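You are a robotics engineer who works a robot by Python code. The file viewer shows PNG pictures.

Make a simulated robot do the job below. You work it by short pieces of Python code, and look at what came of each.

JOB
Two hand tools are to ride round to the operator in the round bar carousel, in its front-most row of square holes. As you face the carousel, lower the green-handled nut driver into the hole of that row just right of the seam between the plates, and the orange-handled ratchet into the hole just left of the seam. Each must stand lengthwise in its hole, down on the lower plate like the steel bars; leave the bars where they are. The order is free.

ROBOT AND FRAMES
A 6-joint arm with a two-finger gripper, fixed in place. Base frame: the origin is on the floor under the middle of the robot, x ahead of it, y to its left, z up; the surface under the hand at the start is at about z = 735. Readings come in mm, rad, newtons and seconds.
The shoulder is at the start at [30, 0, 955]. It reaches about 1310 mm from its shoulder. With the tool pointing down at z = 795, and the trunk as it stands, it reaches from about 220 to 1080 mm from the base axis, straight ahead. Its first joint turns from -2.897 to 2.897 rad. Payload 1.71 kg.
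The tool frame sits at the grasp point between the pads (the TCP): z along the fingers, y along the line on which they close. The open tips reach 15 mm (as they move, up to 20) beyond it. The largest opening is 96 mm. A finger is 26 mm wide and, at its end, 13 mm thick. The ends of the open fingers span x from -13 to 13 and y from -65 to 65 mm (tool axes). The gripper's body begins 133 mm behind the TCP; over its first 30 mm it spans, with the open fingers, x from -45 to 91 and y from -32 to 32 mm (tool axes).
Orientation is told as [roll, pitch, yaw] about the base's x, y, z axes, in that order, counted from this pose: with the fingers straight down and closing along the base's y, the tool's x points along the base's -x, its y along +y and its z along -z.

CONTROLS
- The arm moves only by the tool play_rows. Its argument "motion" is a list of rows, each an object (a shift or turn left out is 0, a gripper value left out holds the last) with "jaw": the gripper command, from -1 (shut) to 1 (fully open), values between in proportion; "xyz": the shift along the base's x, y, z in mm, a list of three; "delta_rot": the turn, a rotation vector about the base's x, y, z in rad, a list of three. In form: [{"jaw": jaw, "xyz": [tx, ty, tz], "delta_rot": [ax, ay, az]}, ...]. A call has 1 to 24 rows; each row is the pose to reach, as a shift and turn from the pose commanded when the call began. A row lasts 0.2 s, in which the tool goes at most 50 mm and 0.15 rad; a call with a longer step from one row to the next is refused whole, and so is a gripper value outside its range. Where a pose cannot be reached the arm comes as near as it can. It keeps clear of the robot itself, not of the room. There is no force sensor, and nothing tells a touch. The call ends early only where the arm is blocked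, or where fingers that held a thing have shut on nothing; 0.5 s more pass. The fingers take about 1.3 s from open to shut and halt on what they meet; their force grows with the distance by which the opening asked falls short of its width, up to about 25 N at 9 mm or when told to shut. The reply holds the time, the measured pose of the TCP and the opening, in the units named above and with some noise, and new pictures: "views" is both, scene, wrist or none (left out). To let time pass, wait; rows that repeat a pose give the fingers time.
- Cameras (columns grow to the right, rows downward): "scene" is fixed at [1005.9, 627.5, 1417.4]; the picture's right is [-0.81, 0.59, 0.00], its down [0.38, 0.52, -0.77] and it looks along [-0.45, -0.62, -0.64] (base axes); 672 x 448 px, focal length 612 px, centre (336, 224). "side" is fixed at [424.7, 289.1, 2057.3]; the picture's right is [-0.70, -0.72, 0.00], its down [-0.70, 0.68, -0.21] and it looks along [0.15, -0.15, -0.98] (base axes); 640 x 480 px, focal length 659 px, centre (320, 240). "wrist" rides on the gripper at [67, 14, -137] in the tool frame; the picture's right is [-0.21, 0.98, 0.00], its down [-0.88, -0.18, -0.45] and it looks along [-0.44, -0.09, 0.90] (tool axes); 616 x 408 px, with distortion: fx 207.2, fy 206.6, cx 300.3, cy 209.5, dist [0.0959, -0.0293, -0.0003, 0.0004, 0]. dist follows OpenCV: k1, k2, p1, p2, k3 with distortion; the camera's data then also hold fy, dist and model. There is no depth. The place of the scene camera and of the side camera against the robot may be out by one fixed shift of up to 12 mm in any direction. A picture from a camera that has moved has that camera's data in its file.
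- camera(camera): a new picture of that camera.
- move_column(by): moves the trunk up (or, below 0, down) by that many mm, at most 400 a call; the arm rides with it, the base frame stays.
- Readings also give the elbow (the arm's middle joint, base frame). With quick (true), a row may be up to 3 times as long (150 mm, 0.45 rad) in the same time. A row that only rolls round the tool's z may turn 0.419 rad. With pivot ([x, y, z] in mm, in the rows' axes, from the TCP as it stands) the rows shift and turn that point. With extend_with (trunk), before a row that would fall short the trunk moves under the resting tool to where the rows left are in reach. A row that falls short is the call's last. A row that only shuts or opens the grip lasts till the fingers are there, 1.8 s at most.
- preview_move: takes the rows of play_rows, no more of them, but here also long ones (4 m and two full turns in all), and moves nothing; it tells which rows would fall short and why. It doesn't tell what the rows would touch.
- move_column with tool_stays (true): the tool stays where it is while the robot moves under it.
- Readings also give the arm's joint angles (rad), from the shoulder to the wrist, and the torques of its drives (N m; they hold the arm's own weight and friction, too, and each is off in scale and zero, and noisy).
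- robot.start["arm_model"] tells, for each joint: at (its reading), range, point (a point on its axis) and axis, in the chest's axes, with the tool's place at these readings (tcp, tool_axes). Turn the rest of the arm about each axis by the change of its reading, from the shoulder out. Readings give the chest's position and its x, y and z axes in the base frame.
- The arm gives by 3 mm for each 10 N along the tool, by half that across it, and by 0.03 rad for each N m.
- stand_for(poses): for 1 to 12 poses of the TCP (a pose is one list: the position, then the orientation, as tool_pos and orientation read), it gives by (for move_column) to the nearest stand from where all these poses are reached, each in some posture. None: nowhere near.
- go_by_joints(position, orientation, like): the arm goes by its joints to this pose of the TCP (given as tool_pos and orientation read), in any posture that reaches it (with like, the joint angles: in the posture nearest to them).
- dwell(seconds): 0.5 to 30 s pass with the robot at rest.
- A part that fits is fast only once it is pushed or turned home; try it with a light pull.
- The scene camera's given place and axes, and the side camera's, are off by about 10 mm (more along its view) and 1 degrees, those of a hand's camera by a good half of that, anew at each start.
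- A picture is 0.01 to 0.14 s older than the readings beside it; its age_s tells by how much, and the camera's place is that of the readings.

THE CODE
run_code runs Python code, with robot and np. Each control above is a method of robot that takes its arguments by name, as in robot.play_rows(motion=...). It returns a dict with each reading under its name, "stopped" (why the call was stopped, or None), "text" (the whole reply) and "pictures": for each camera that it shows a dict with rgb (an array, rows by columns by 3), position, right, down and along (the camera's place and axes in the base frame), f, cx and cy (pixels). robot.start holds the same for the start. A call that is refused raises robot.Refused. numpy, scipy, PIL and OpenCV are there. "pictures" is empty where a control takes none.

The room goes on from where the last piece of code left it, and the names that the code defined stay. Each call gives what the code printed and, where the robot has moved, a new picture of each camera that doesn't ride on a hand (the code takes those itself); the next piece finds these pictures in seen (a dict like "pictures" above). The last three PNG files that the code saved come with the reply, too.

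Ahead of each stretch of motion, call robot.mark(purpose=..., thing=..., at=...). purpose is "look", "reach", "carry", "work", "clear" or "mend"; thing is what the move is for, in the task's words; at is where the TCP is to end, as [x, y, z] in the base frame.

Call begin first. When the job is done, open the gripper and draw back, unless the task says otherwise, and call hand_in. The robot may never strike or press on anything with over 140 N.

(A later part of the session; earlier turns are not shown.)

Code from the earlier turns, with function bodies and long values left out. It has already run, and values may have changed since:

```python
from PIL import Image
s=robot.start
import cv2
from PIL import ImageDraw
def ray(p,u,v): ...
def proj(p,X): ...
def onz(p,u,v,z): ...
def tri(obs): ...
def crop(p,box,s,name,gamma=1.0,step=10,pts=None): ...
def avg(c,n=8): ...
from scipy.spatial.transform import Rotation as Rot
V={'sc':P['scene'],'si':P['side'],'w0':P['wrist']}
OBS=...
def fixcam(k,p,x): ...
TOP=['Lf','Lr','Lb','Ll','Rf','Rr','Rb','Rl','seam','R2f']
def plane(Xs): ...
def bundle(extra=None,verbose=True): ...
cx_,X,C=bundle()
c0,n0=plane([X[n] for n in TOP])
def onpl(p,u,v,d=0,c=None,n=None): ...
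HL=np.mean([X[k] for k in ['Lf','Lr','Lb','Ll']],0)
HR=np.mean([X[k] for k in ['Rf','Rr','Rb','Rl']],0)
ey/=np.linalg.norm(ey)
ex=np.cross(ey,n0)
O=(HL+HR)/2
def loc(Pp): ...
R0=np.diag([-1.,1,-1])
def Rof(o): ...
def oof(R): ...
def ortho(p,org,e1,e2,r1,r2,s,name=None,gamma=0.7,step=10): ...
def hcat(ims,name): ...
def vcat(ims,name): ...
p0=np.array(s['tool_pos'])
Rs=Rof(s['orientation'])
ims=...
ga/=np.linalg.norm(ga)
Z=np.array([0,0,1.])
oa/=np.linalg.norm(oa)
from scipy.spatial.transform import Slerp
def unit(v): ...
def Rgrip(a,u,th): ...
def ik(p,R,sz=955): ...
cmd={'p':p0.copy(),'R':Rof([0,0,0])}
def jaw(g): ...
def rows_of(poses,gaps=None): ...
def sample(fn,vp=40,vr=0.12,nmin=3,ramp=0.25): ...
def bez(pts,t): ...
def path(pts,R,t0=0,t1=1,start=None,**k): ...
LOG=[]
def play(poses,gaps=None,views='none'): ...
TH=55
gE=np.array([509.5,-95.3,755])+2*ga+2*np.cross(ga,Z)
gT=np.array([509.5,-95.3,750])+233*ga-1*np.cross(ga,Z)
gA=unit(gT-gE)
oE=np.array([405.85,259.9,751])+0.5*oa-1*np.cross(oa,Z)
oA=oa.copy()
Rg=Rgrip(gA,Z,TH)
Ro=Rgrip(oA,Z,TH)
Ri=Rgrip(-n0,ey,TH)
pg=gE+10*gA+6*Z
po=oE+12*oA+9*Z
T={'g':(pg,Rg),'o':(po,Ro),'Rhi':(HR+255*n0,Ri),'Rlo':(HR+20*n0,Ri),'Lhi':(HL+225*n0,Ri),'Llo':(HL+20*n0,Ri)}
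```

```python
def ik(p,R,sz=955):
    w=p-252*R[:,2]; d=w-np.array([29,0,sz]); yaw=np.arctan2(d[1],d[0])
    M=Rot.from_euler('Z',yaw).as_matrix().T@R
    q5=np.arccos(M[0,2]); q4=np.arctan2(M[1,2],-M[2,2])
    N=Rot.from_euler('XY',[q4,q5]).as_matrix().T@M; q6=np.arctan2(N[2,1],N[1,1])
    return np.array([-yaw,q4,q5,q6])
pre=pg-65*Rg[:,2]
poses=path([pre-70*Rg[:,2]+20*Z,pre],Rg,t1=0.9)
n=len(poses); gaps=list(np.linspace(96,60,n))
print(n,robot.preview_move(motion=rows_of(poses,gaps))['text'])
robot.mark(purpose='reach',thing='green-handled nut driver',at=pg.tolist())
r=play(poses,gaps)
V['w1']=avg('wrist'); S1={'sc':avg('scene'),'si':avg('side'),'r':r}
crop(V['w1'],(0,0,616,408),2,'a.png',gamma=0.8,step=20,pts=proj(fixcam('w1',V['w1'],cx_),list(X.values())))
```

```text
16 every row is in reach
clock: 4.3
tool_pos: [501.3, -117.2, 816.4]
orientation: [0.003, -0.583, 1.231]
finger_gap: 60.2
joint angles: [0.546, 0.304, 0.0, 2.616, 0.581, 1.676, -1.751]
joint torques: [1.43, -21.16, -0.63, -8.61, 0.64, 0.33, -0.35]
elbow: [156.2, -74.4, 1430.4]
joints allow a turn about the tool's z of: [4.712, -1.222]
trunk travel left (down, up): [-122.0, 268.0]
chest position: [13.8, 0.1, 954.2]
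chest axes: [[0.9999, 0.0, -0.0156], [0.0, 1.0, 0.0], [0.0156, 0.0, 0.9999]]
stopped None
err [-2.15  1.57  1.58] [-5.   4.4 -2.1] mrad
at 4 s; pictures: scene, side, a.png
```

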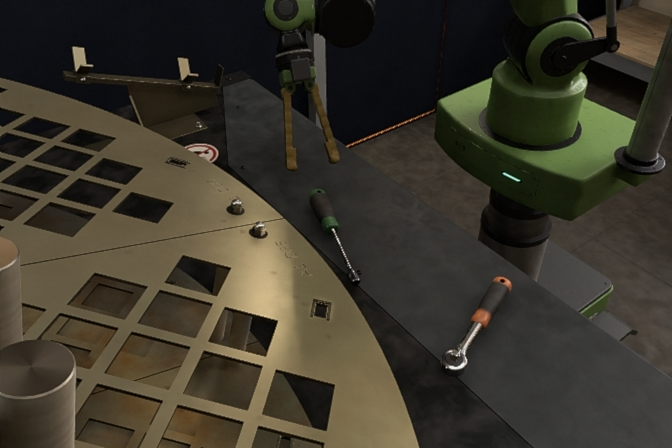

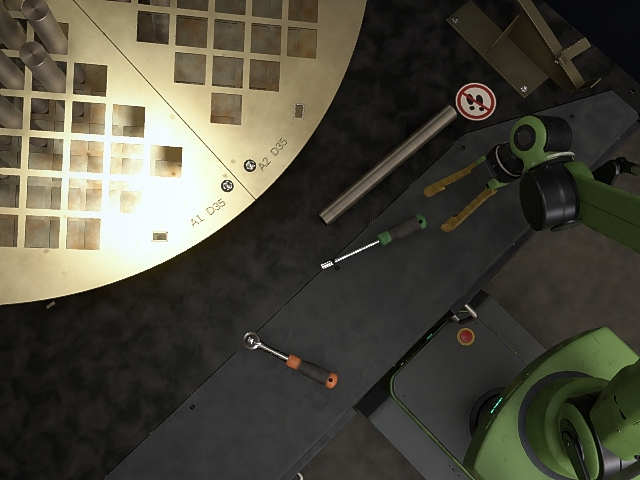

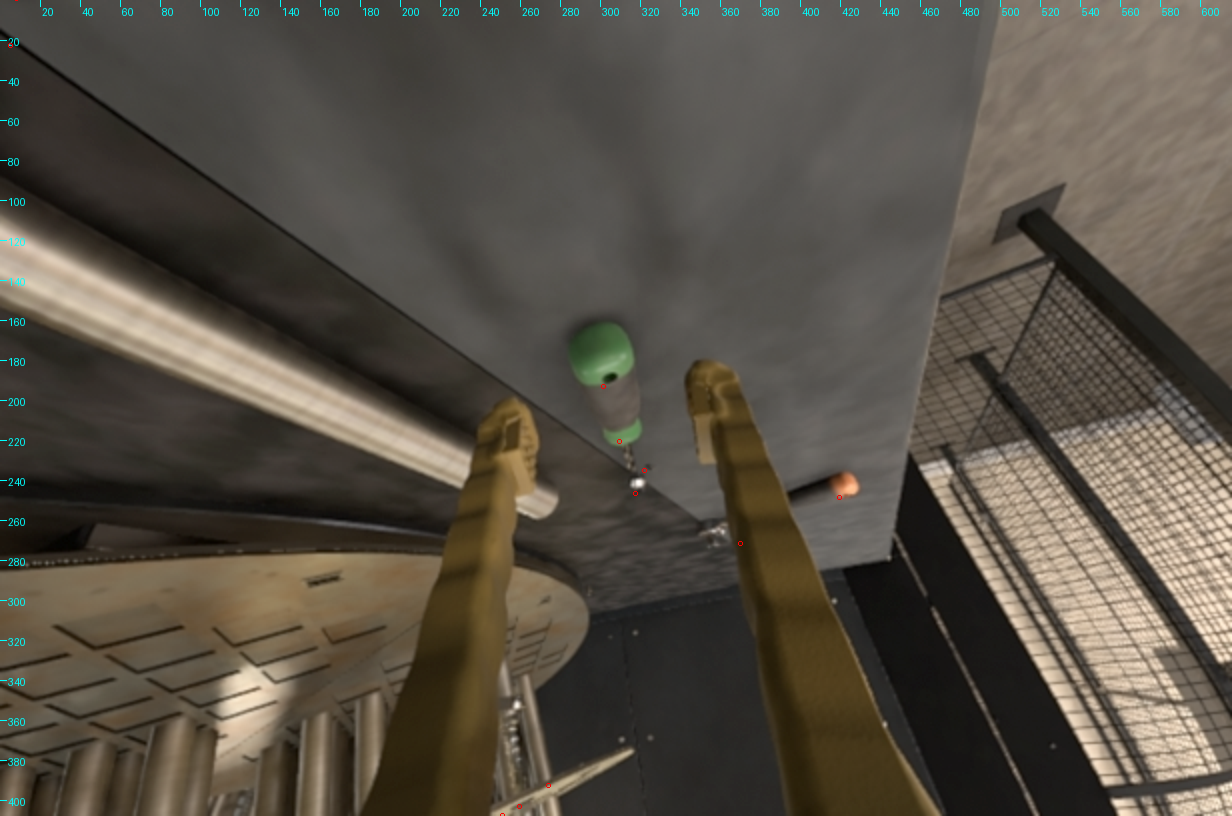

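```python
crop(V['w1'],(220,150,440,290),6,'a.png',gamma=0.7)
crop(V['w1'],(0,260,330,408),4,'b.png',gamma=0.7)
pp=np.array(r['tool_pos']);RR=Rof(r['orientation'])
tips=[pp+RR@np.array([x,y,z]) for x in(-13,13) for y in (-43,-30,30,43) for z in (17.5,)]
crop(S1['sc'],(270,110,360,180),8,'c1.png',gamma=0.7,pts=proj(C['sc'],tips))
crop(S1['si'],(410,165,490,240),8,'c2.png',gamma=0.7,pts=proj(C['si'],tips))
hcat([Image.open('c1.png'),Image.open('c2.png')],'c.png')
import os; os.remove('c1.png'); os.remove('c2.png')
print({k:v for k,v in V['w1'].items() if k!='rgb'}); print(RR.T@(V['w1']['position']-pp), Rs.T@(V['w0']['position']-p0))
```

```text
{'position': array([ 443.7, -238.7,  892.7]), 'right': array([-0.87,  0.49,  0.12]), 'down': array([0.34, 0.4 , 0.85]), 'along': array([ 0.37,  0.78, -0.51]), 'f': 207.2, 'cx': 300.3, 'cy': 209.5, 'fy': 206.6, 'dist': array([ 0.1 , -0.03, -0.  ,  0.  ,  0.  ]), 'model': 'radial', 'age_s': 0.04}
[  69.65   14.22 -137.29] [  67.74   14.17 -138.6 ]
at 4 s; pictures: a.png, b.png, c.png
```

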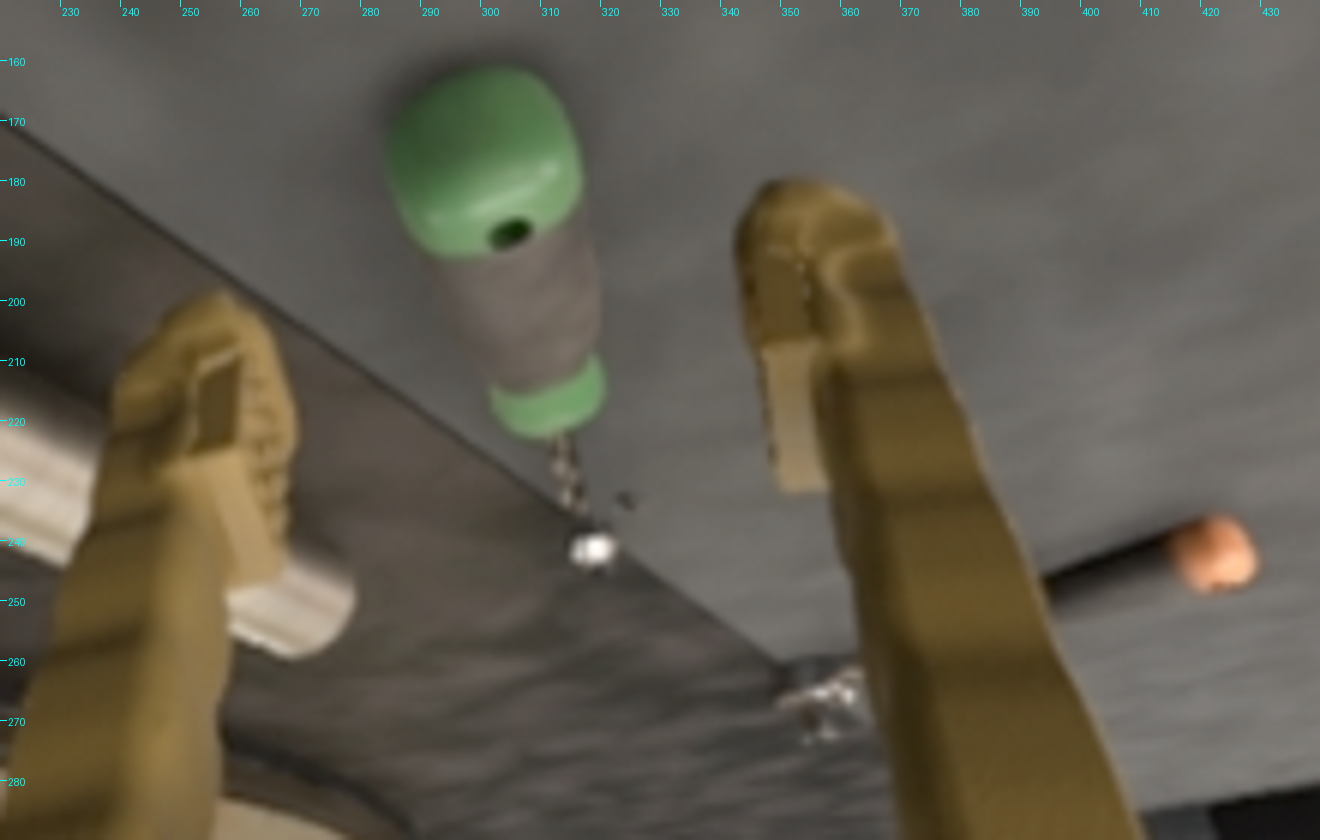

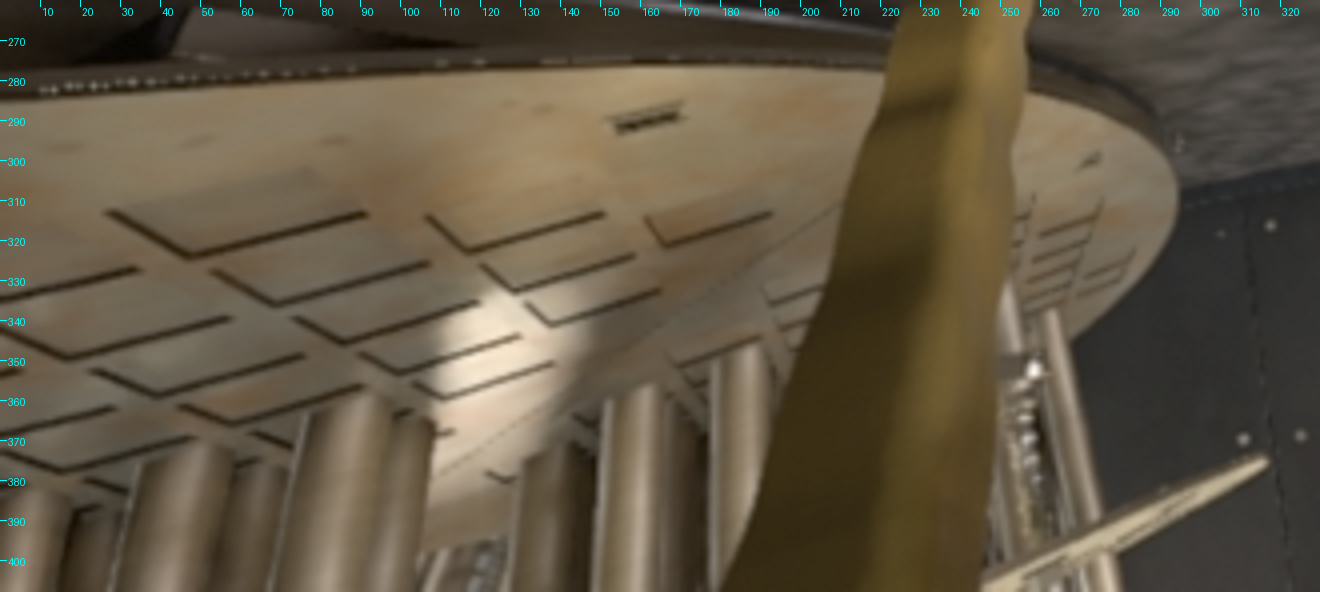

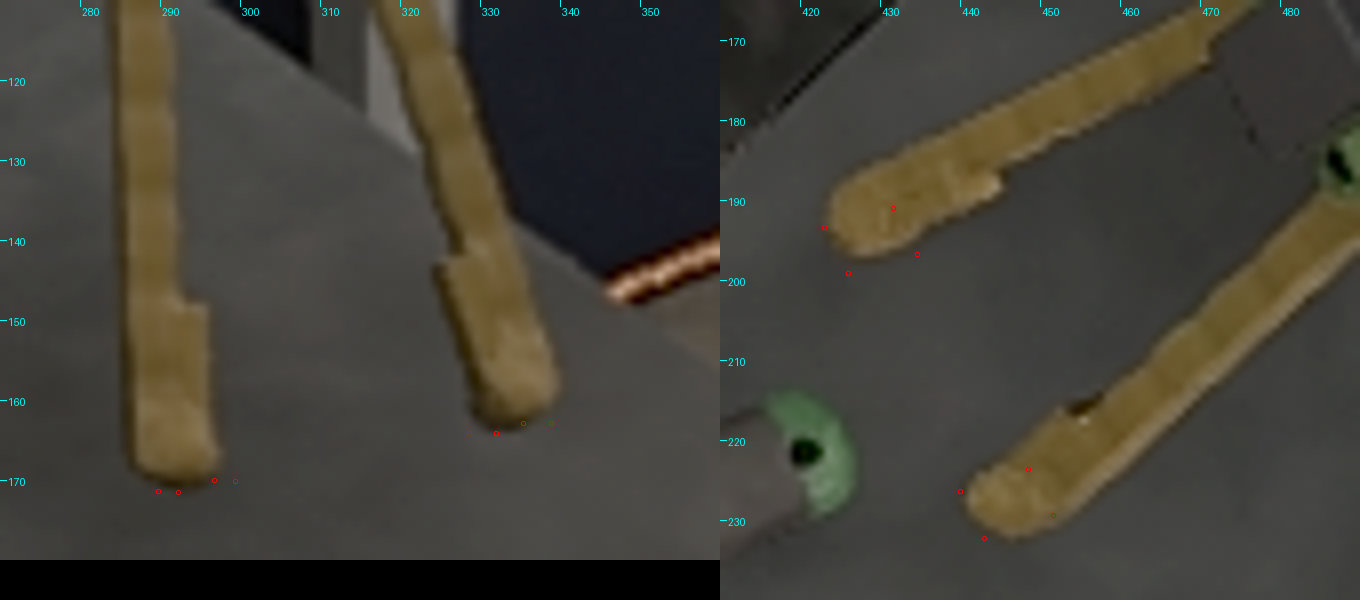

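```python
OBS['gh']['w1']=(305,188.9); OBS['s1']['w1']=(324.2,233.2); OBS['oh']['w1']=(421.5,248.3)
OBS['p3r']={'w0':(292.0,318.9),'w1':(26.5,313.2)}
OBS['p3b']={'w0':(309.7,330.6),'w1':(47.2,325)}
OBS['p3l']={'w0':(322,314.3),'w1':(92,314)}
OBS['p2r']={'w0':(328.8,313.3),'w1':(105.8,314),'sc':(98.7,283.3)}
OBS['p2l']={'w0':(359,309.6),'w1':(151.5,313.8)}
OBS['p1r']={'w0':(366.3,308.3),'w1':(160.8,314.2),'si':(233.8,117)}
OBS['lsqR']={'w0':(336,278.2),'w1':(161.5,290)}
OBS['lsqL']={'w0':(488.5,257.5),'w1':(272.5,299.7)}
pc=lambda y:pp+RR@np.array([0,y,8.])
def extra(x,X,C):
    zs=np.array([X[n][2] for n in ['s1','s2','s3','s4']])
    a=(proj(C['sc'],pc(37))[0]+proj(C['sc'],pc(-37))[0])/2-np.array([291.6+334.2,163.2+156.2])/2
    b=(proj(C['si'],pc(37))[0]+proj(C['si'],pc(-37))[0])/2-np.array([430.6+447.8,191+226])/2
    return np.r_[(zs-zs.mean())/0.7,a/1.5,b/1.2]
cx_,X,C=bundle(extra)
```

```text
cams [ 0.66  0.44 -2.13  0.2   0.43  1.01 -0.16 -0.04  0.24  0.4   0.62 -0.24 -0.79 -0.66 -0.09  1.1   0.24  0.06  0.21  1.5   0.1 ]
Lf [831.2  221.19 990.83] sd [1.9 1.5 2. ] {'si': 0.3, 'sc': 0.2, 'w0': 0.0}
Lr [ 866.38  184.66 1001.09] sd [1.9 1.5 2.1] {'si': 0.1, 'sc': 0.1, 'w0': 0.1}
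Lb [ 901.01  221.06 1011.6 ] sd [2.1 1.6 2.1] {'si': 0.2, 'sc': 0.1}
Ll [ 865.87  257.51 1001.2 ] sd [2.1 1.6 2.1] {'si': 0.2, 'sc': 0.2, 'w0': 0.1}
Rf [831.19  84.37 990.39] sd [1.5 1.4 2. ] {'si': 0.2, 'sc': 0.2}
Rr [ 866.32   47.7  1000.72] sd [1.6 1.5 2.1] {'si': 0.2, 'sc': 0.2}
Rb [ 901.2    84.62 1011.31] sd [1.7 1.5 2.1] {'si': 0.2, 'sc': 0.2}
Rl [ 865.91  121.23 1000.97] sd [1.7 1.5 2.1] {'si': 0.2, 'sc': 0.2}
seam [723.82 152.96 958.8 ] sd [1.4 1.2 2. ] {'si': 0.2, 'sc': 0.2, 'w0': 0.1}
wa1 [771.5  172.87 974.66] sd [1.6 1.3 2. ] {'si': 0.1, 'sc': 0.1, 'w0': 0.1}
sqR [784.57  -9.24 977.46] sd [1.2 1.2 2. ] {'si': 0.2, 'sc': 0.3, 'w0': 0.1}
R2f [831.59  -5.05 990.4 ] sd [1.4 1.3 2. ] {'si': 0.6, 'sc': 0.3, 'w0': 0.2}
gh [511.72 -81.89 763.37] sd [0.7 1.  1.8] {'si': 0.2, 'sc': 0.1, 'w0': 0.3, 'w1': 0.3}
oh [414.38 267.78 757.38] sd [1.3 1.9 1.9] {'si': 0.2, 'sc': 0.1, 'w0': 0.4, 'w1': 0.7}
s1 [564.09 102.15 733.08] sd [0.8 1.3 1.9] {'si': 0.2, 'sc': 0.0, 'w0': 0.1, 'w1': 0.2}
s2 [564.17 496.28 733.68] sd [2.1 2.7 2. ] {'si': 0.3, 'w0': 0.2}
s3 [ 564.18 -271.47  733.64] sd [1.3 1.4 2. ] {'sc': 0.2, 'w0': 0.1}
s4 [ 449.47 -491.86  733.33] sd [2.2 1.7 2. ] {'si': 0.1, 'sc': 0.3, 'w0': 0.2}
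s5 [ 397.36 -630.58  732.99] sd [2.8 2.7 2.8] {'si': 0.1, 'sc': 0.1}
c1 [ 549.38 -450.02  735.06] sd [1.9 2.1 2.5] {'si': 0.3, 'sc': 0.3, 'w0': 0.1}
c2 [ 794.59 -461.24  737.99] sd [2.3 3.2 3.6] {'si': 0.0, 'w0': 0.0}
c3 [ 583.12 -297.46  731.98] sd [1.4 1.7 2.4] {'sc': 0.3, 'w0': 0.4}
c4 [ 429.73 -602.74  731.58] sd [2.7 2.6 2.8] {'si': 0.2, 'sc': 0.2}
b1 [ 550.18 -517.04  805.91] sd [2.  2.3 2.4] {'si': 0.2, 'sc': 0.2, 'w0': 0.2}
b2 [ 757.52 -528.11  881.79] sd [1.9 2.7 2.3] {'sc': 0.2, 'w0': 0.2}
gneck [544.13   4.   749.92] sd [0.8 1.2 2.1] {'si': 0.9, 'sc': 0.3, 'w0': 0.3}
gtip [586.78 125.1  743.83] sd [1.  1.4 2. ] {'si': 0.1, 'sc': 0.4, 'w0': 0.3}
p3r [ 921.11 -130.84  811.79] sd [2.3 1.7 2. ] {'w0': 0.4, 'w1': 0.2}
p3b [958.33 -94.95 820.93] sd [2.4 1.8 2. ] {'w0': 0.3, 'w1': 0.1}
p3l [923.8  -58.82 810.67] sd [2.3 1.7 2. ] {'w0': 0.5, 'w1': 0.2}
p2r [922.36 -41.34 810.84] sd [1.5 1.7 2. ] {'w0': 0.0, 'w1': 0.2, 'sc': 0.2}
p2l [923.06  30.9  810.75] sd [2.3 1.7 2.1] {'w0': 0.2, 'w1': 0.1}
p1r [920.9   47.55 811.81] sd [1.8 1.7 2. ] {'w0': 0.0, 'w1': 0.1, 'si': 0.1}
lsqR [841.21  -8.69 787.33] sd [1.9 1.6 2. ] {'w0': 0.3, 'w1': 0.2}
lsqL [840.13 314.07 786.68] sd [2.9 2.6 2.5] {'w0': 0.5, 'w1': 0.8}
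top [848.45 137.02 995.73] [-0.2846, -0.0025, 0.9586] 16.537910806174168
at 4 s; pictures: none, as the robot has not moved
```

```python
def camA(p):
    A=np.stack([p['right'],p['down'],p['along']],1); U,_,Vt=np.linalg.svd(A); return U@Vt
Mrot=R0.T@camA(V['w0']); Mpos=np.array([67,14,-137.])
def toolpose(p):
    R=camA(p)@Mrot.T; return np.array(p['position'])-R@Mpos,R
tp0,_=toolpose(V['w0']); print(tp0-p0); cmd['p']=cmd['p']+(tp0-p0)
pp,RR=toolpose(V['w1']); print(pp,oof(RR).round(4).tolist(),pp-cmd['p'],Rot.from_matrix(RR@cmd['R'].T).as_rotvec()*1000)
pp1,RR1=pp.copy(),RR.copy(); pc=lambda y:pp1+RR1@np.array([0,y,8.])
cx_,X,C=bundle(extra,verbose=False); print(X['gh'],X['s1'],X['gneck'],X['gtip'])
ims=[ortho(dict(C['sc'],rgb=S1['sc']['rgb']),pp,RR[:,1],RR[:,2],(-55,55),(-40,35),6),ortho(dict(C['si'],rgb=S1['si']['rgb']),pp,RR[:,1],RR[:,2],(-55,55),(-40,35),6)]
hcat(ims,'a.png')
ga=unit((X['gtip']-X['gh'])*[1,1,0]); gE=X['gh']-11.5*ga; gE[2]=748.5
vcat([ortho(C[k],gE,ga,np.cross(ga,Z),(-25,250),(-30,30),5) for k in ['si','w0','sc','w1']],'b.png')
```

```text
[-0.3  0.3  1.8]
[ 500.17 -119.03  815.61] [0.0033, -0.5863, 1.2324] [-2.98 -0.56 -1.01] [-1.85  3.58 -0.49]
[511.85 -82.17 763.9 ] [564.26 101.88 733.6 ] [544.26   3.73 750.43] [586.94 124.82 744.35]
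at 4 s; pictures: a.png, b.png
```

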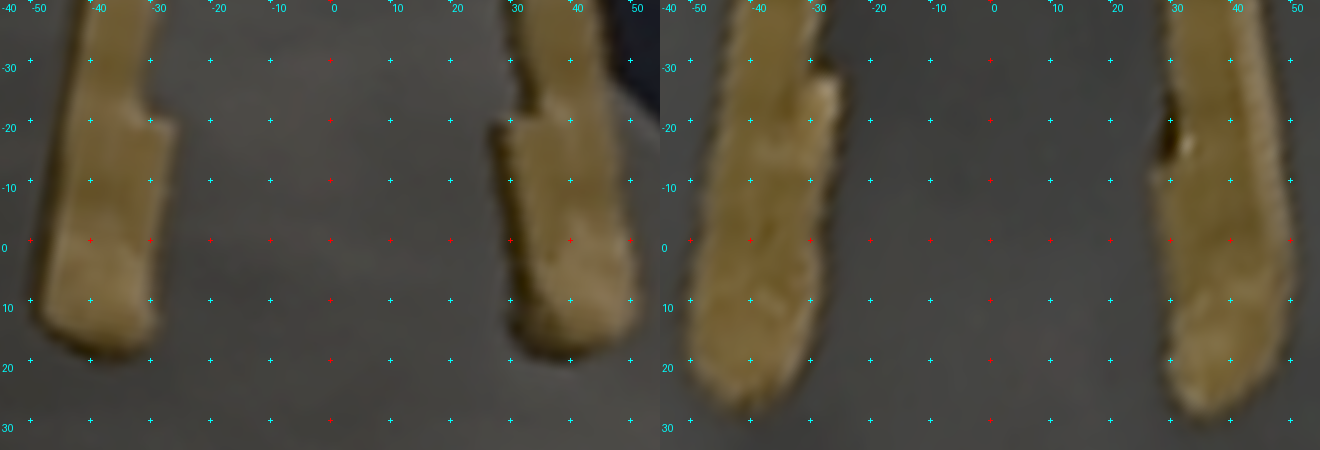

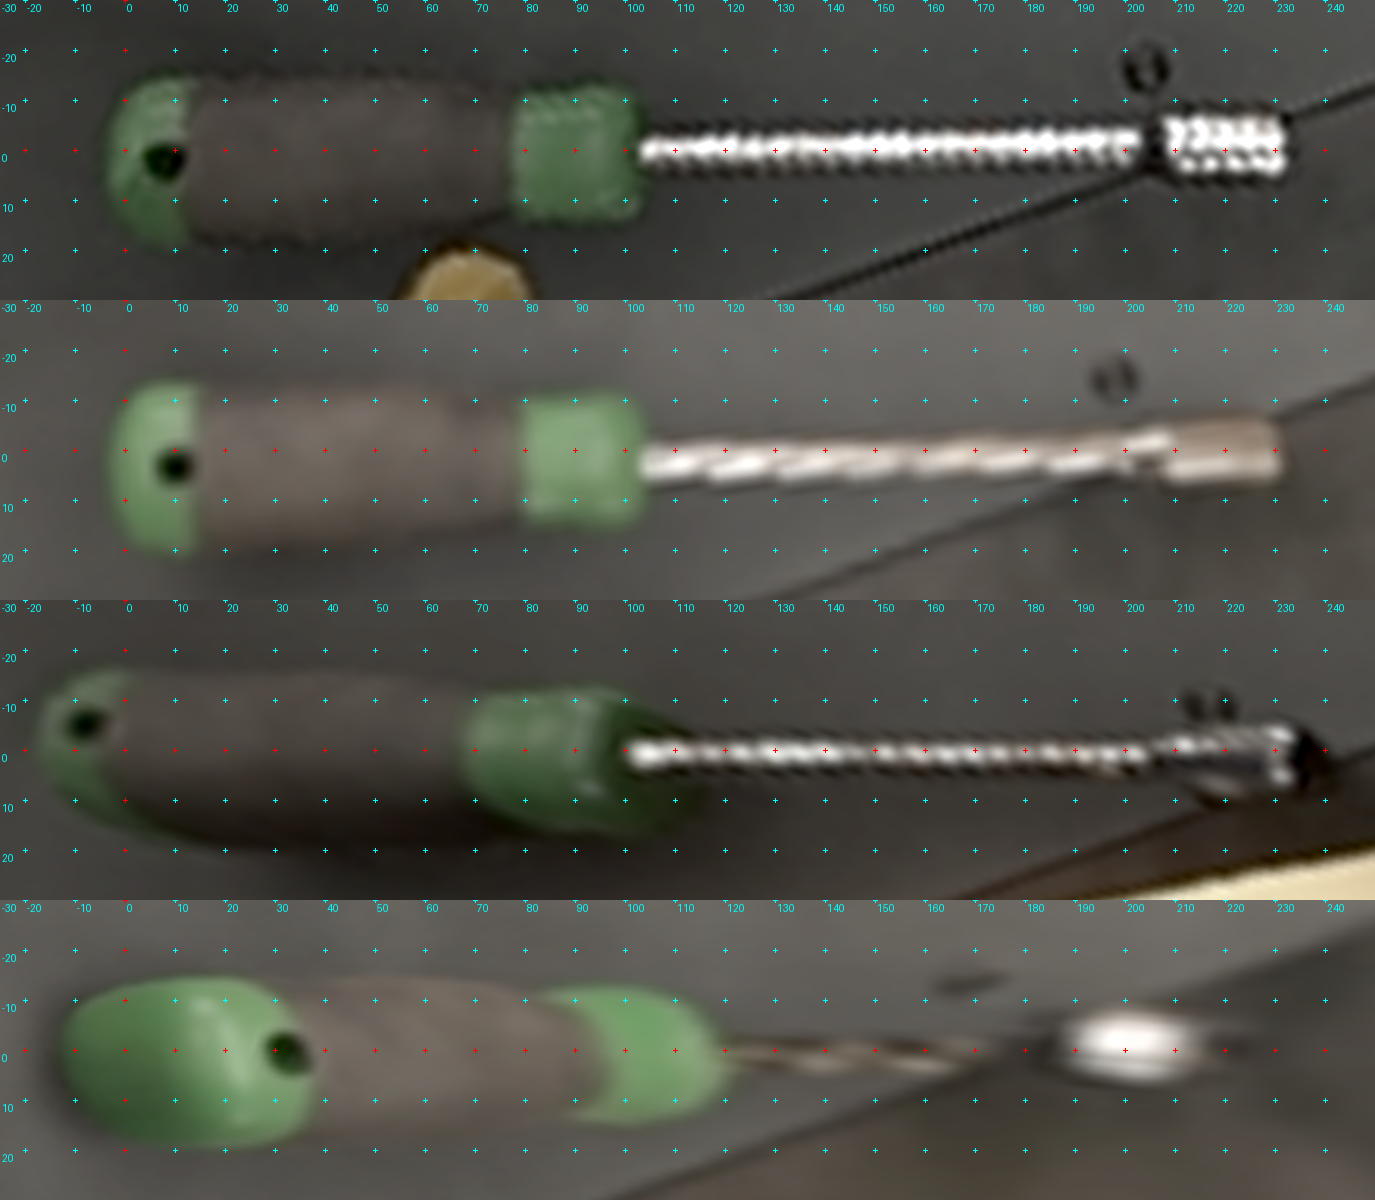

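```python
gs=np.cross(ga,Z)
gT=gE+231*ga-0.8*gs; gT[2]=744.5; gE=gE-3*ga+1.8*gs; gE[2]=749; gA=unit(gT-gE)
Rg=Rgrip(gA,Z,TH); pg=gE+11*gA+6*Z
err=pp-cmd['p']
poses=path([pg-0.8*err],Rg,vp=25)
r=play(poses)
V['w2']=avg('wrist'); pp,RR=toolpose(V['w2']); print(pp,pg,pp-cmd['p'],Rot.from_matrix(RR@cmd['R'].T).as_rotvec()*1000)
S2={'sc':avg('scene'),'si':avg('side')}
crop(V['w2'],(200,120,440,300),5,'a.png',gamma=0.7,pts=proj(fixcam('w2',V['w2'],cx_),[X['gh'],X['s1'],X['oh'],gE,gT]))
vcat([ortho(dict(C[k],rgb=S2[k]['rgb']),gE,gA,np.cross(gA,Z),(-60,150),(-60,60),5) for k in ['si','sc']],'b.png')
```

```text
clock: 5.6
tool_pos: [513.0, -86.3, 755.8]
orientation: [0.0, -0.593, 1.233]
finger_gap: 60.2
joint angles: [0.48, 0.45, 0.0, 2.793, 0.597, 1.637, -1.695]
joint torques: [1.18, -24.78, -0.74, -5.9, 0.32, 0.46, -0.2]
elbow: [225.4, -98.3, 1406.1]
joints allow a turn about the tool's z of: [4.538, -1.222]
trunk travel left (down, up): [-122.0, 268.0]
chest position: [13.8, 0.1, 954.2]
chest axes: [[0.9999, 0.0, -0.0156], [0.0, 1.0, 0.0], [0.0156, 0.0, 0.9999]]
stopped None
err [-1.61 -0.71  0.2 ] [ 1.3 -0.5 -0.9] mrad
[510.81 -87.01 754.78] [512.23 -86.04 754.79] [-3.8  -1.42 -0.82] [ 3.9  -2.77  0.45]
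at 6 s; pictures: scene, side, a.png, b.png
```

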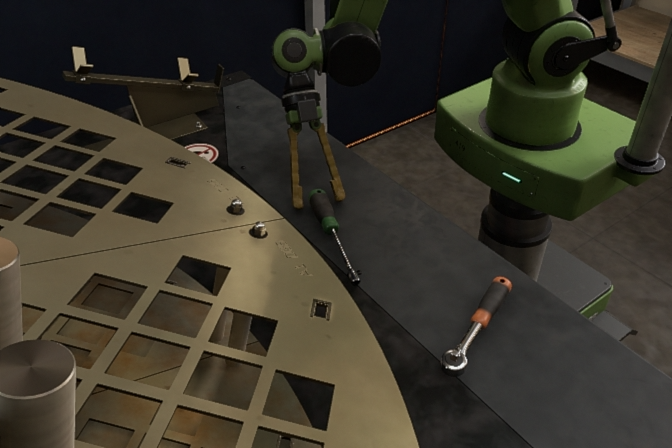

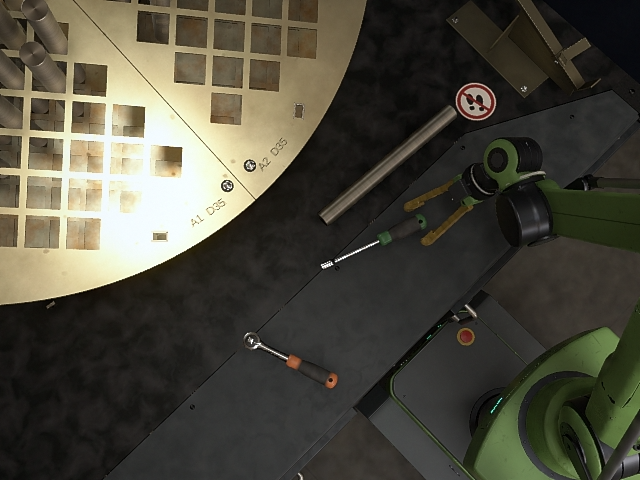

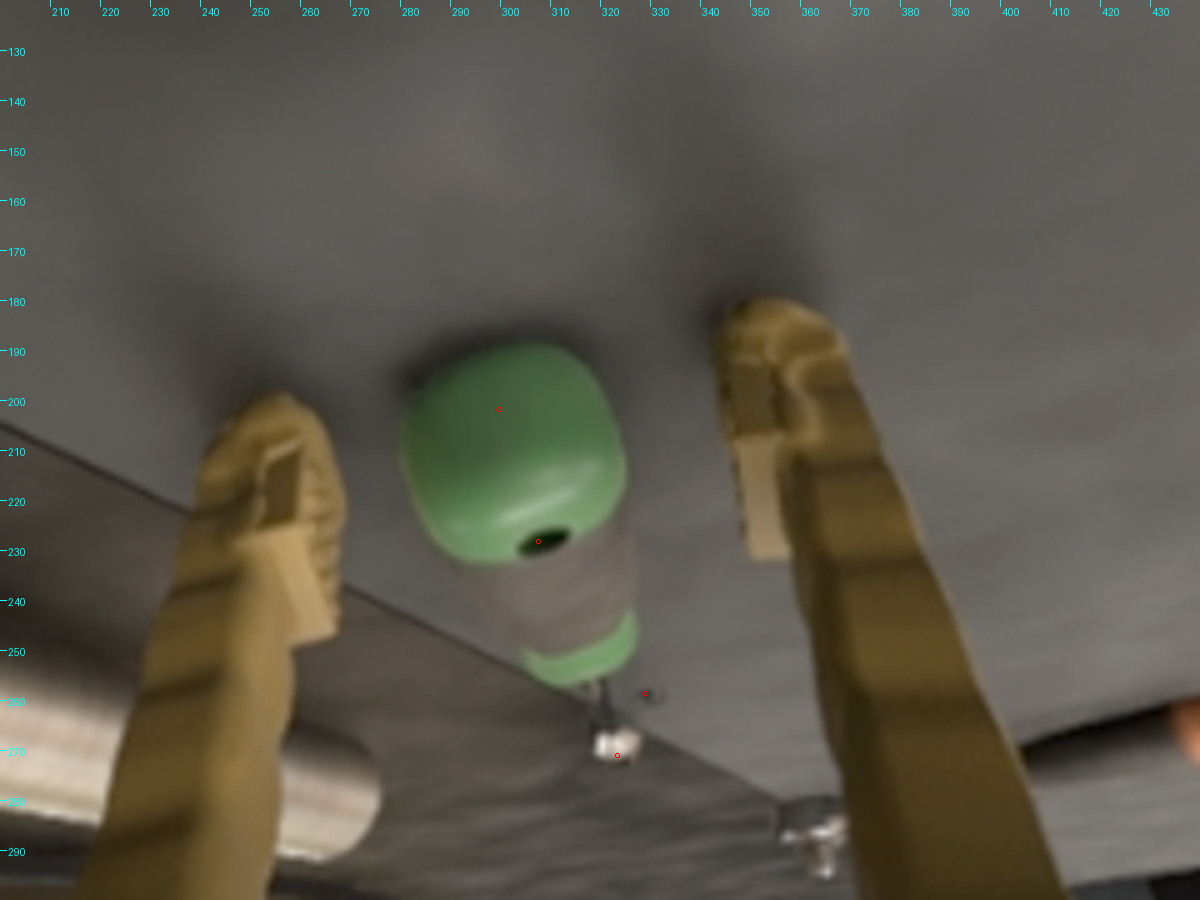

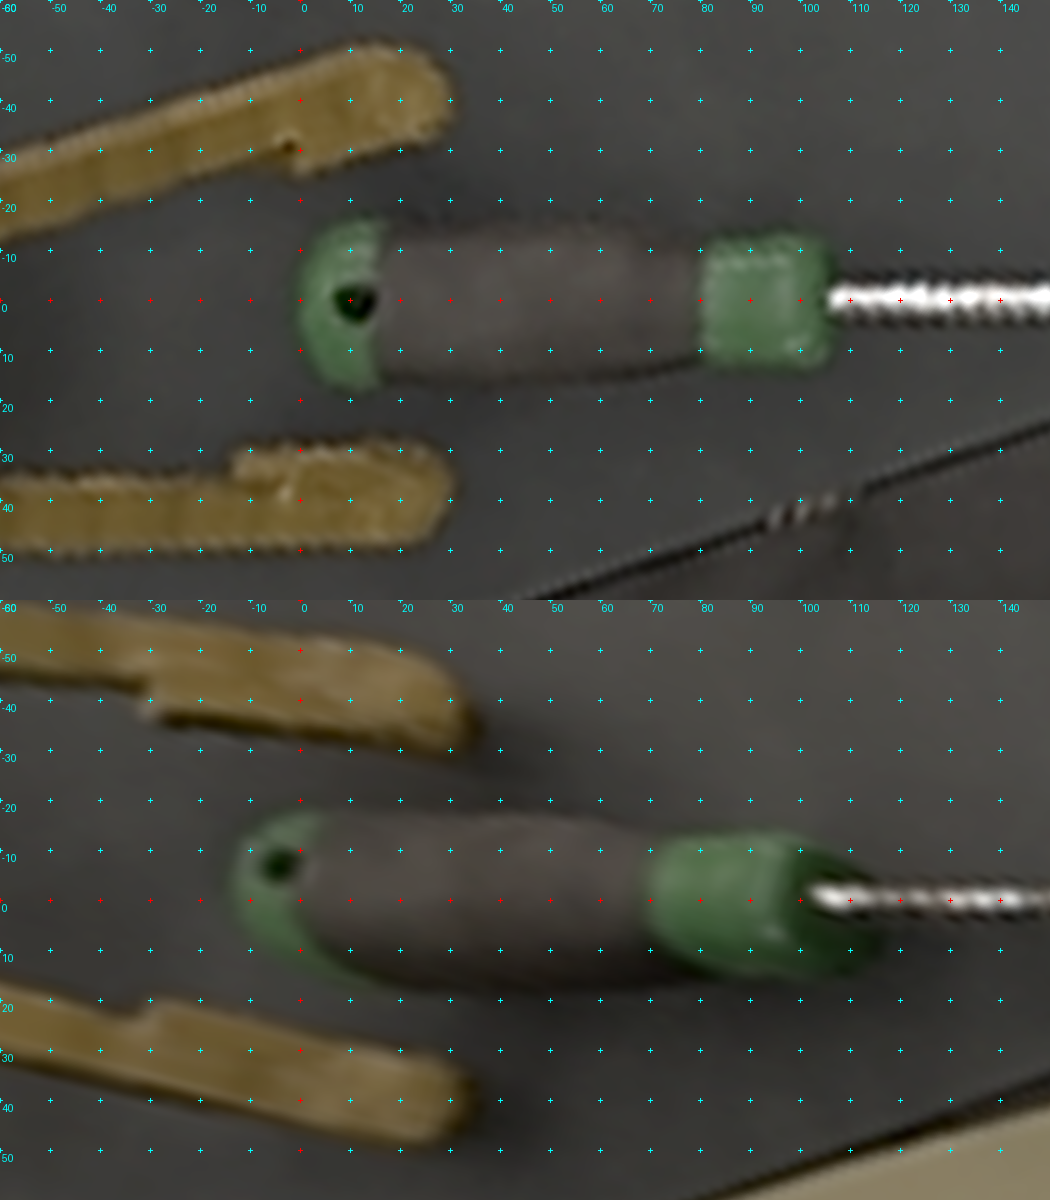

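```python
OBS['gh']['w2']=(308.8,228.4); OBS['s1']['w2']=(330.2,259)
r=robot.play_rows(motion=[{'jaw':-1}]); print(r['text'])
V3=avg('wrist'); pp,RR=toolpose(V3); print(pp,pp-cmd['p'])
gE_t=RR.T@(gE-pp); gT_t=RR.T@(gT-pp); print(gE_t,gT_t)
crop(V3,(200,120,440,300),5,'a.png',gamma=0.7,pts=proj(fixcam('w',V3,cx_),[X['gh'],X['s1'],gT]))
```

```text
clock: 6.7
tool_pos: [512.5, -85.6, 756.9]
orientation: [0.002, -0.593, 1.231]
finger_gap: 30.7
joint angles: [0.48, 0.447, 0.0, 2.789, 0.595, 1.639, -1.695]
joint torques: [0.97, -22.25, -0.13, -5.35, 0.26, 0.31, -0.27]
elbow: [222.3, -99.6, 1401.9]
joints allow a turn about the tool's z of: [4.538, -1.222]
trunk travel left (down, up): [-122.0, 268.0]
chest position: [13.7, 0.1, 954.2]
chest axes: [[0.9999, 0.0, -0.0155], [0.0, 1.0, 0.0], [0.0155, 0.0, 0.9999]]
[511.58 -85.76 756.8 ] [-3.03 -0.17  1.21]
[13.52 -0.72  0.27] [-177.73   -0.66  135.2 ]
at 7 s; pictures: scene, side, a.png
```

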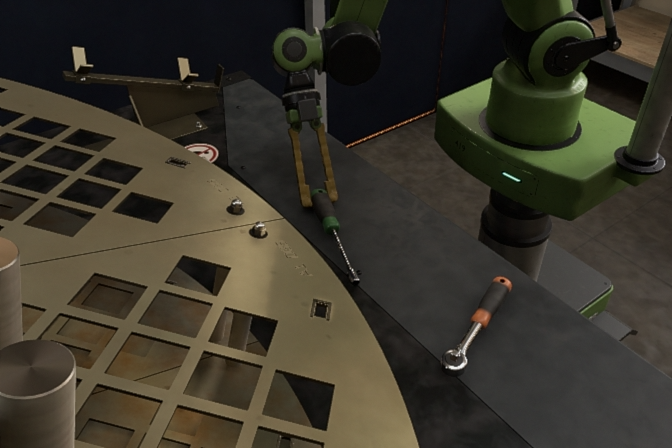

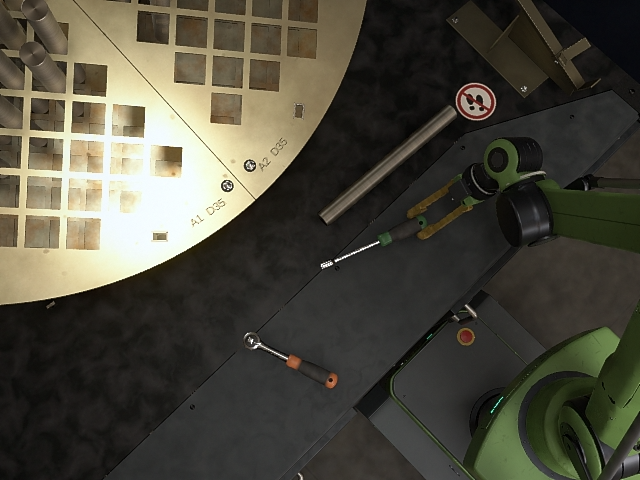

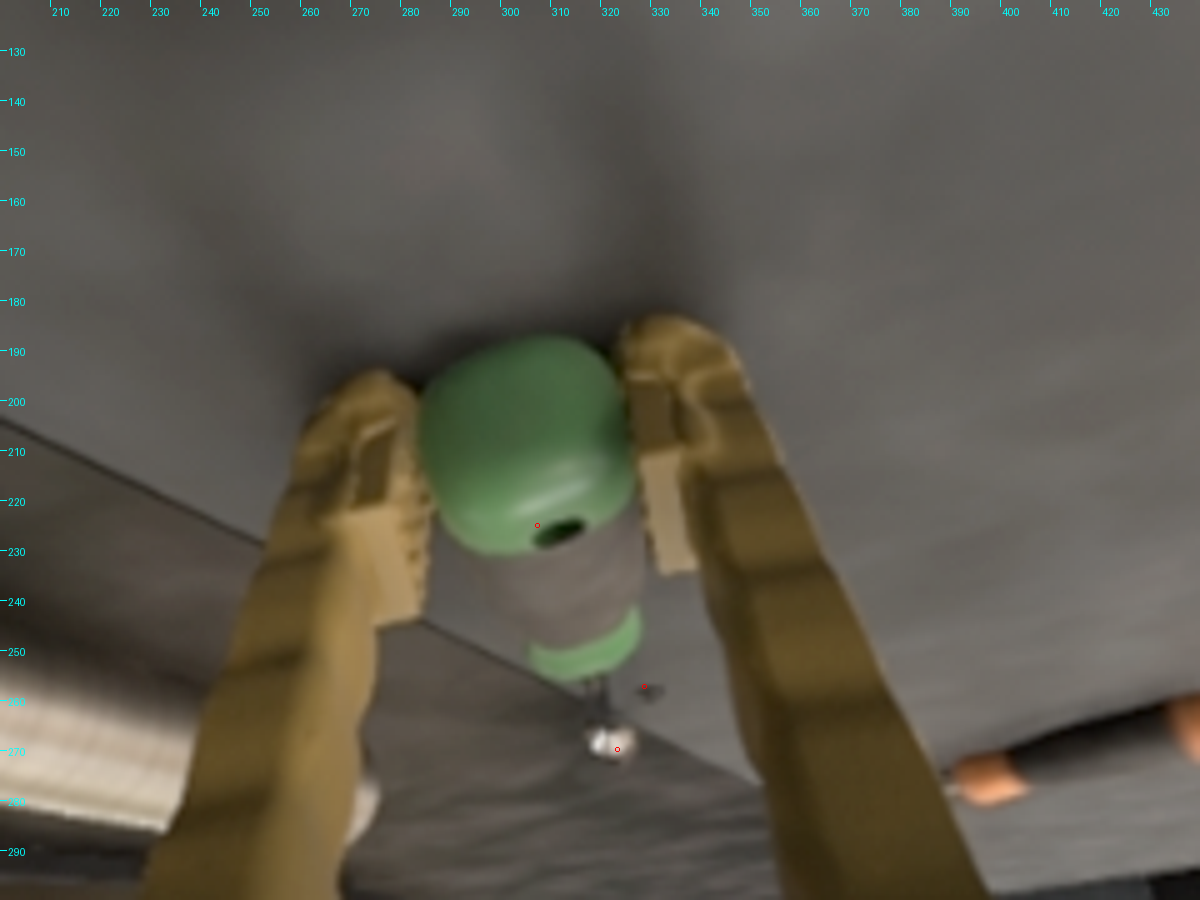

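```python
def frames():
    global c0,n0,HL,HR,ey,ex,O
    c0,n0=plane([X[n] for n in TOP])
    HL=np.mean([X[k] for k in ['Lf','Lr','Lb','Ll']],0); HR=np.mean([X[k] for k in ['Rf','Rr','Rb','Rl']],0)
    ey=HL-HR; ey-=n0*(ey@n0); ey/=np.linalg.norm(ey); ex=np.cross(ey,n0); O=(HL+HR)/2
frames()
Ri=Rgrip(-n0,ey,TH)
robot.mark(purpose='carry',thing='green-handled nut driver',at=(HR+22*n0+7*ey-8*ex).tolist())
Rm=Slerp([0,1],Rot.from_matrix([cmd['R'],Ri]))(0.2).as_matrix()
poses=path([cmd['p']+[0,0,40],cmd['p']+[3,10,105]],Rm,t0=0.12,vp=28)
print([round((p+R@gT_t)[2]) for p,R in poses])
r=play(poses)
V4=avg('wrist'); pp,RR=toolpose(V4); print(pp,pp-cmd['p'])
crop(V4,(200,120,440,300),5,'a.png',gamma=0.7,pts=proj(fixcam('w',V4,cx_),[pp+RR@gT_t]))
```

```text
[750, 756, 763, 771, 780, 783]
clock: 8.4
tool_pos: [516.8, -76.6, 859.6]
orientation: [-0.094, -0.29, 1.28]
finger_gap: 25.7
joint angles: [0.312, 0.086, 0.0, 2.417, 0.297, 1.47, -1.597]
joint torques: [1.05, -16.87, -0.29, -11.14, 0.58, 0.24, -0.29]
elbow: [70.5, -12.0, 1452.5]
joints allow a turn about the tool's z of: [4.538, -1.396]
trunk travel left (down, up): [-122.0, 268.0]
chest position: [13.8, -0.1, 954.1]
chest axes: [[0.9999, 0.0, -0.0156], [0.0, 1.0, 0.0002], [0.0156, -0.0002, 0.9999]]
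stopped None
err [-0.81 -1.01 -1.  ] [-3.1  4.7 -3.8] mrad
[515.74 -75.84 859.37] [-1.87 -0.25 -1.23]
at 8 s; pictures: scene, side, a.png
```

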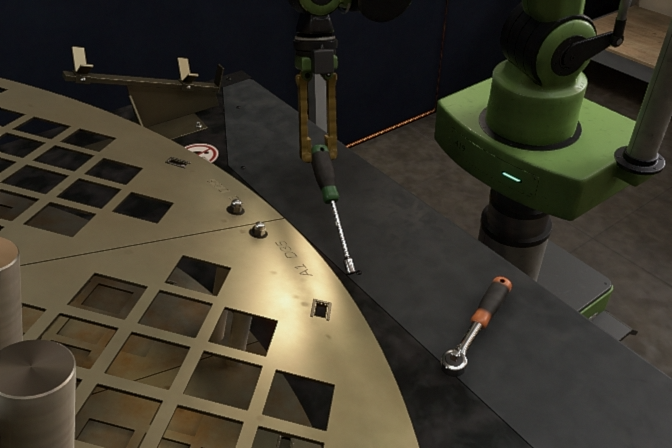

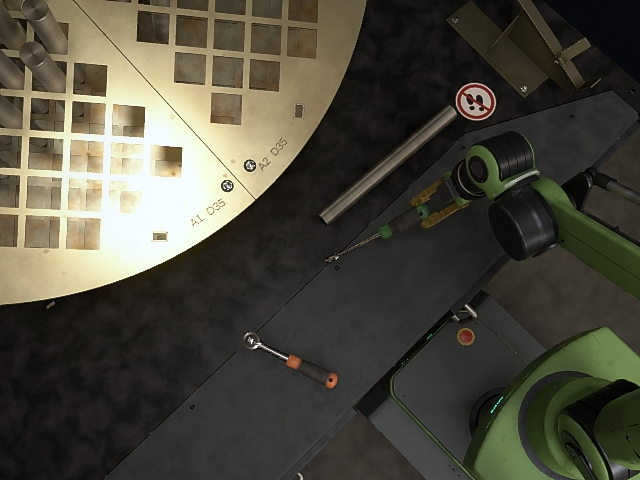

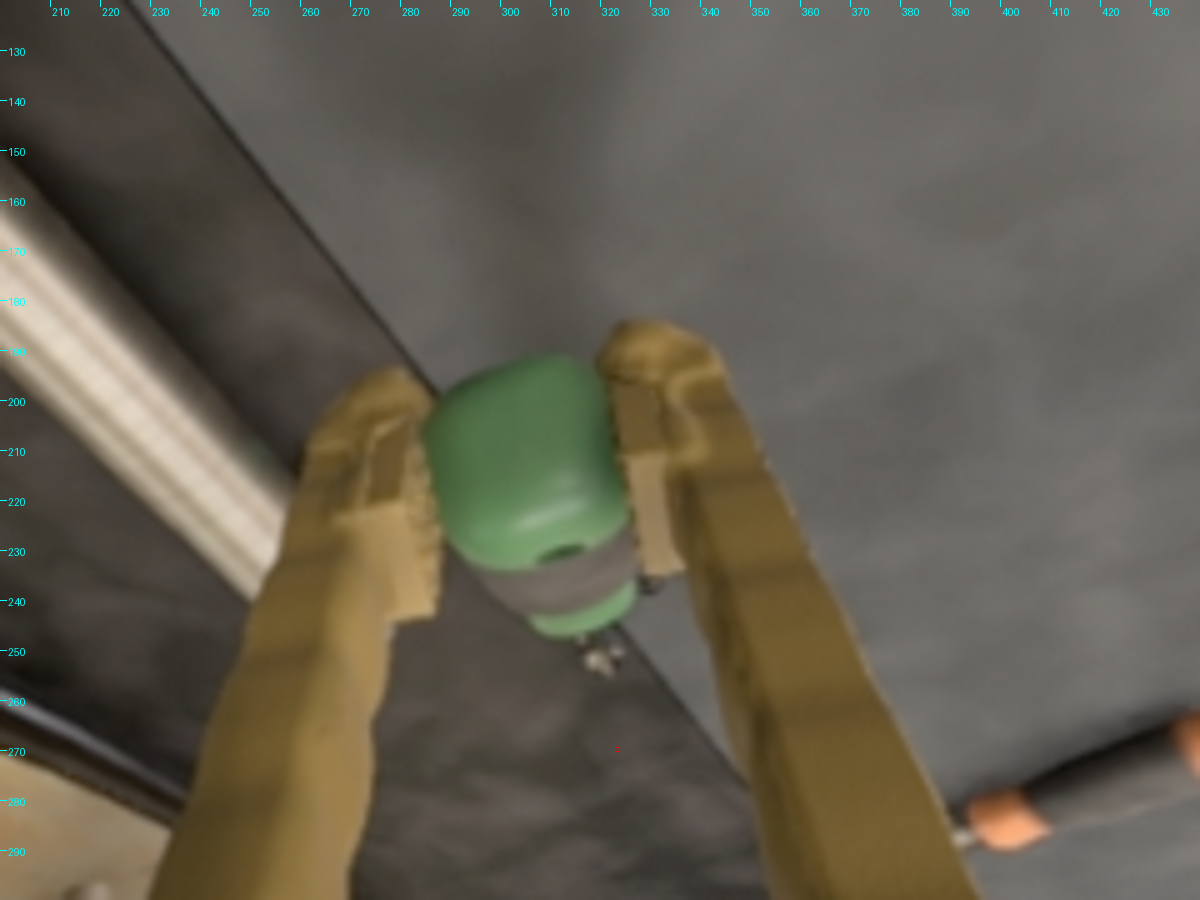

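```python
S4={'sc':avg('scene'),'si':avg('side')}
pts=[pp+RR@gT_t,pp+RR@gE_t,pp]
crop(S4['sc'],(280,120,380,290),7,'a.png',gamma=0.6,pts=proj(C['sc'],pts))
crop(S4['si'],(310,170,470,280),8,'b.png',gamma=0.6,pts=proj(C['si'],pts))
```

```text
at 8 s; pictures: a.png, b.png
```

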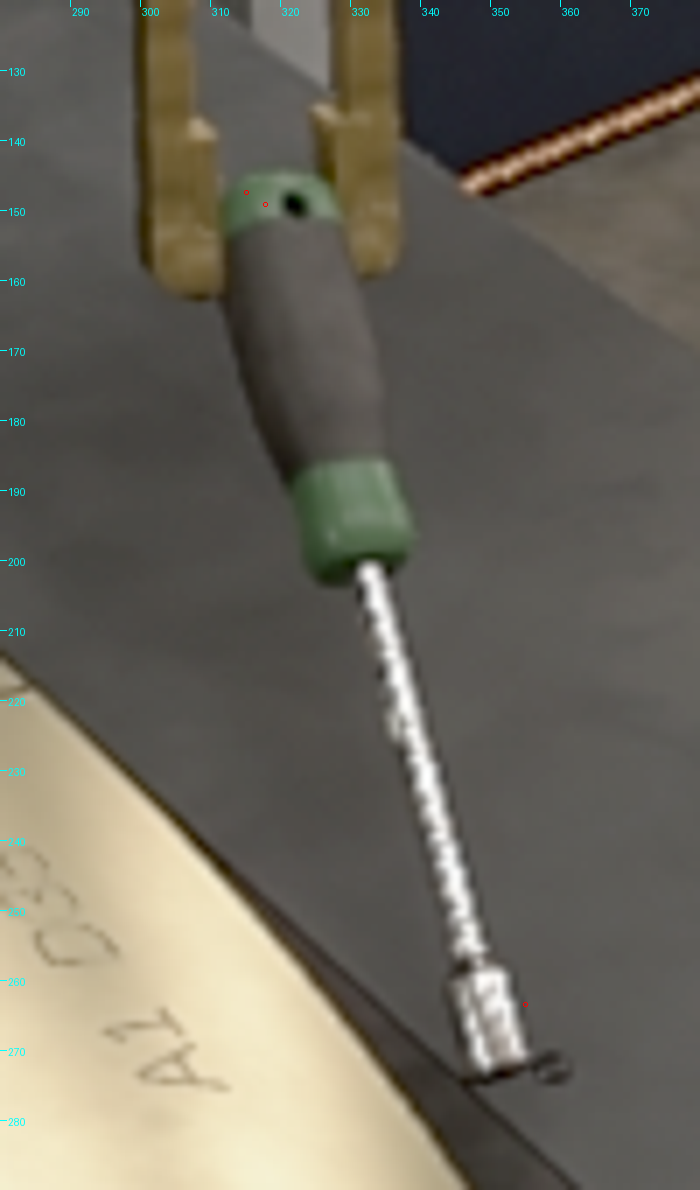

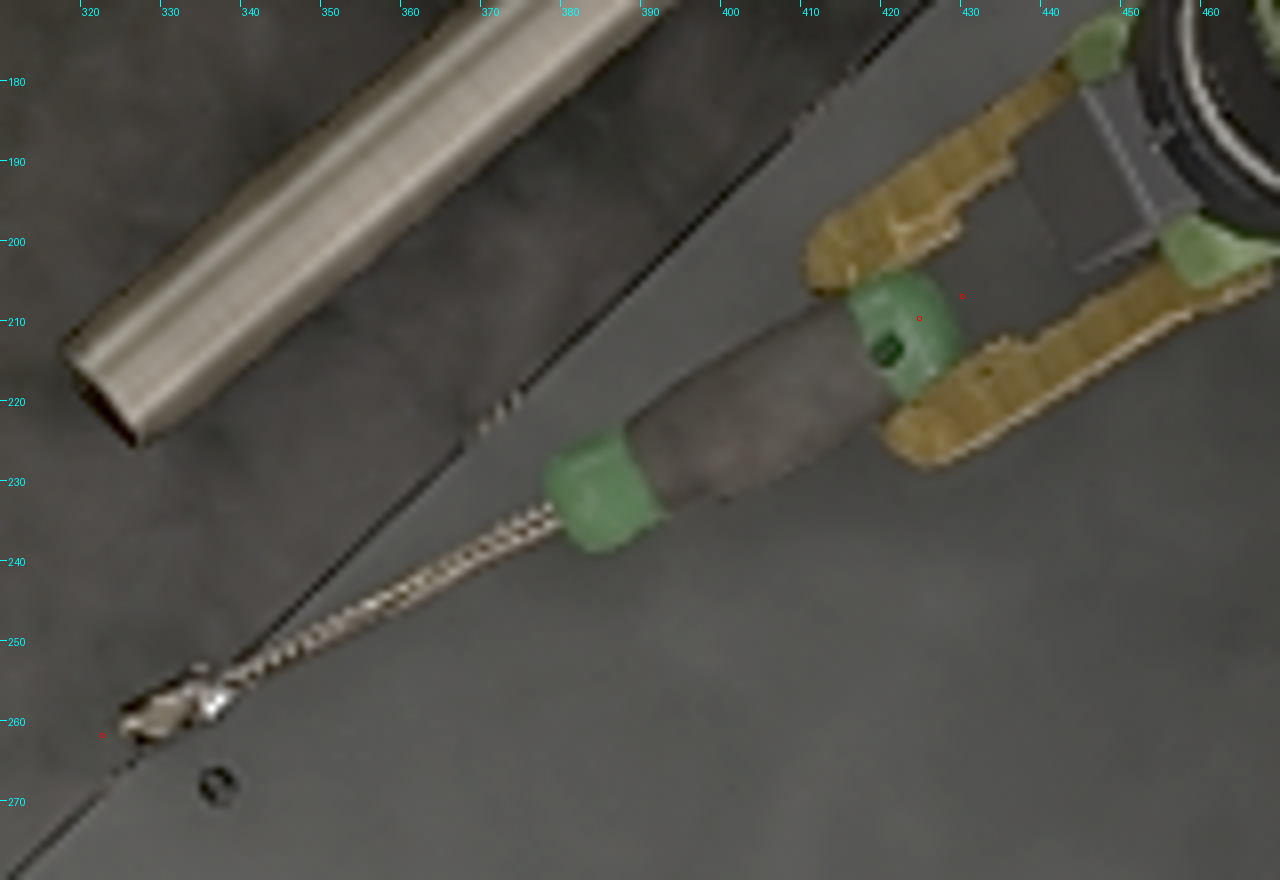

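```python
W=fixcam('w',V4,cx_)
tip,e=tri([(C['sc'],351,273.5),(C['si'],325,261.2),(W,320.5,252.3)]); print(tip,e,RR.T@(tip-pp),gT_t)
h,e=tri([(C['sc'],322,149),(C['si'],420.8,213.6),(W,312,230.5)]); p3,R3=toolpose(V3); print(h,e,RR.T@(h-pp),R3.T@(X['gh']-p3))
nk,e=tri([(C['sc'],332.6,201),(C['si'],380.5,233.7)]); print(nk,e,RR.T@(nk-pp),R3.T@(X['gneck']-p3))
d=RR.T@(tip-nk); print(np.degrees(np.arctan2(-d[0],d[2])))
```

```text
[588.23 112.04 752.66] [0.7, 1.2, 1.1] [-161.54   -1.4   160.76] [-177.73   -0.66  135.2 ]
[515.64 -63.54 865.62] [0.4, 0.4, 0.2] [-13.07   3.32  -2.92] [-6.85  0.94 -3.92]
[545.81   6.13 812.48] [0.2, 0.2] [-69.96   0.9   70.18] [-75.31  -1.24  58.68]
45.31775249304811
at 8 s; pictures: none, as the robot has not moved
```

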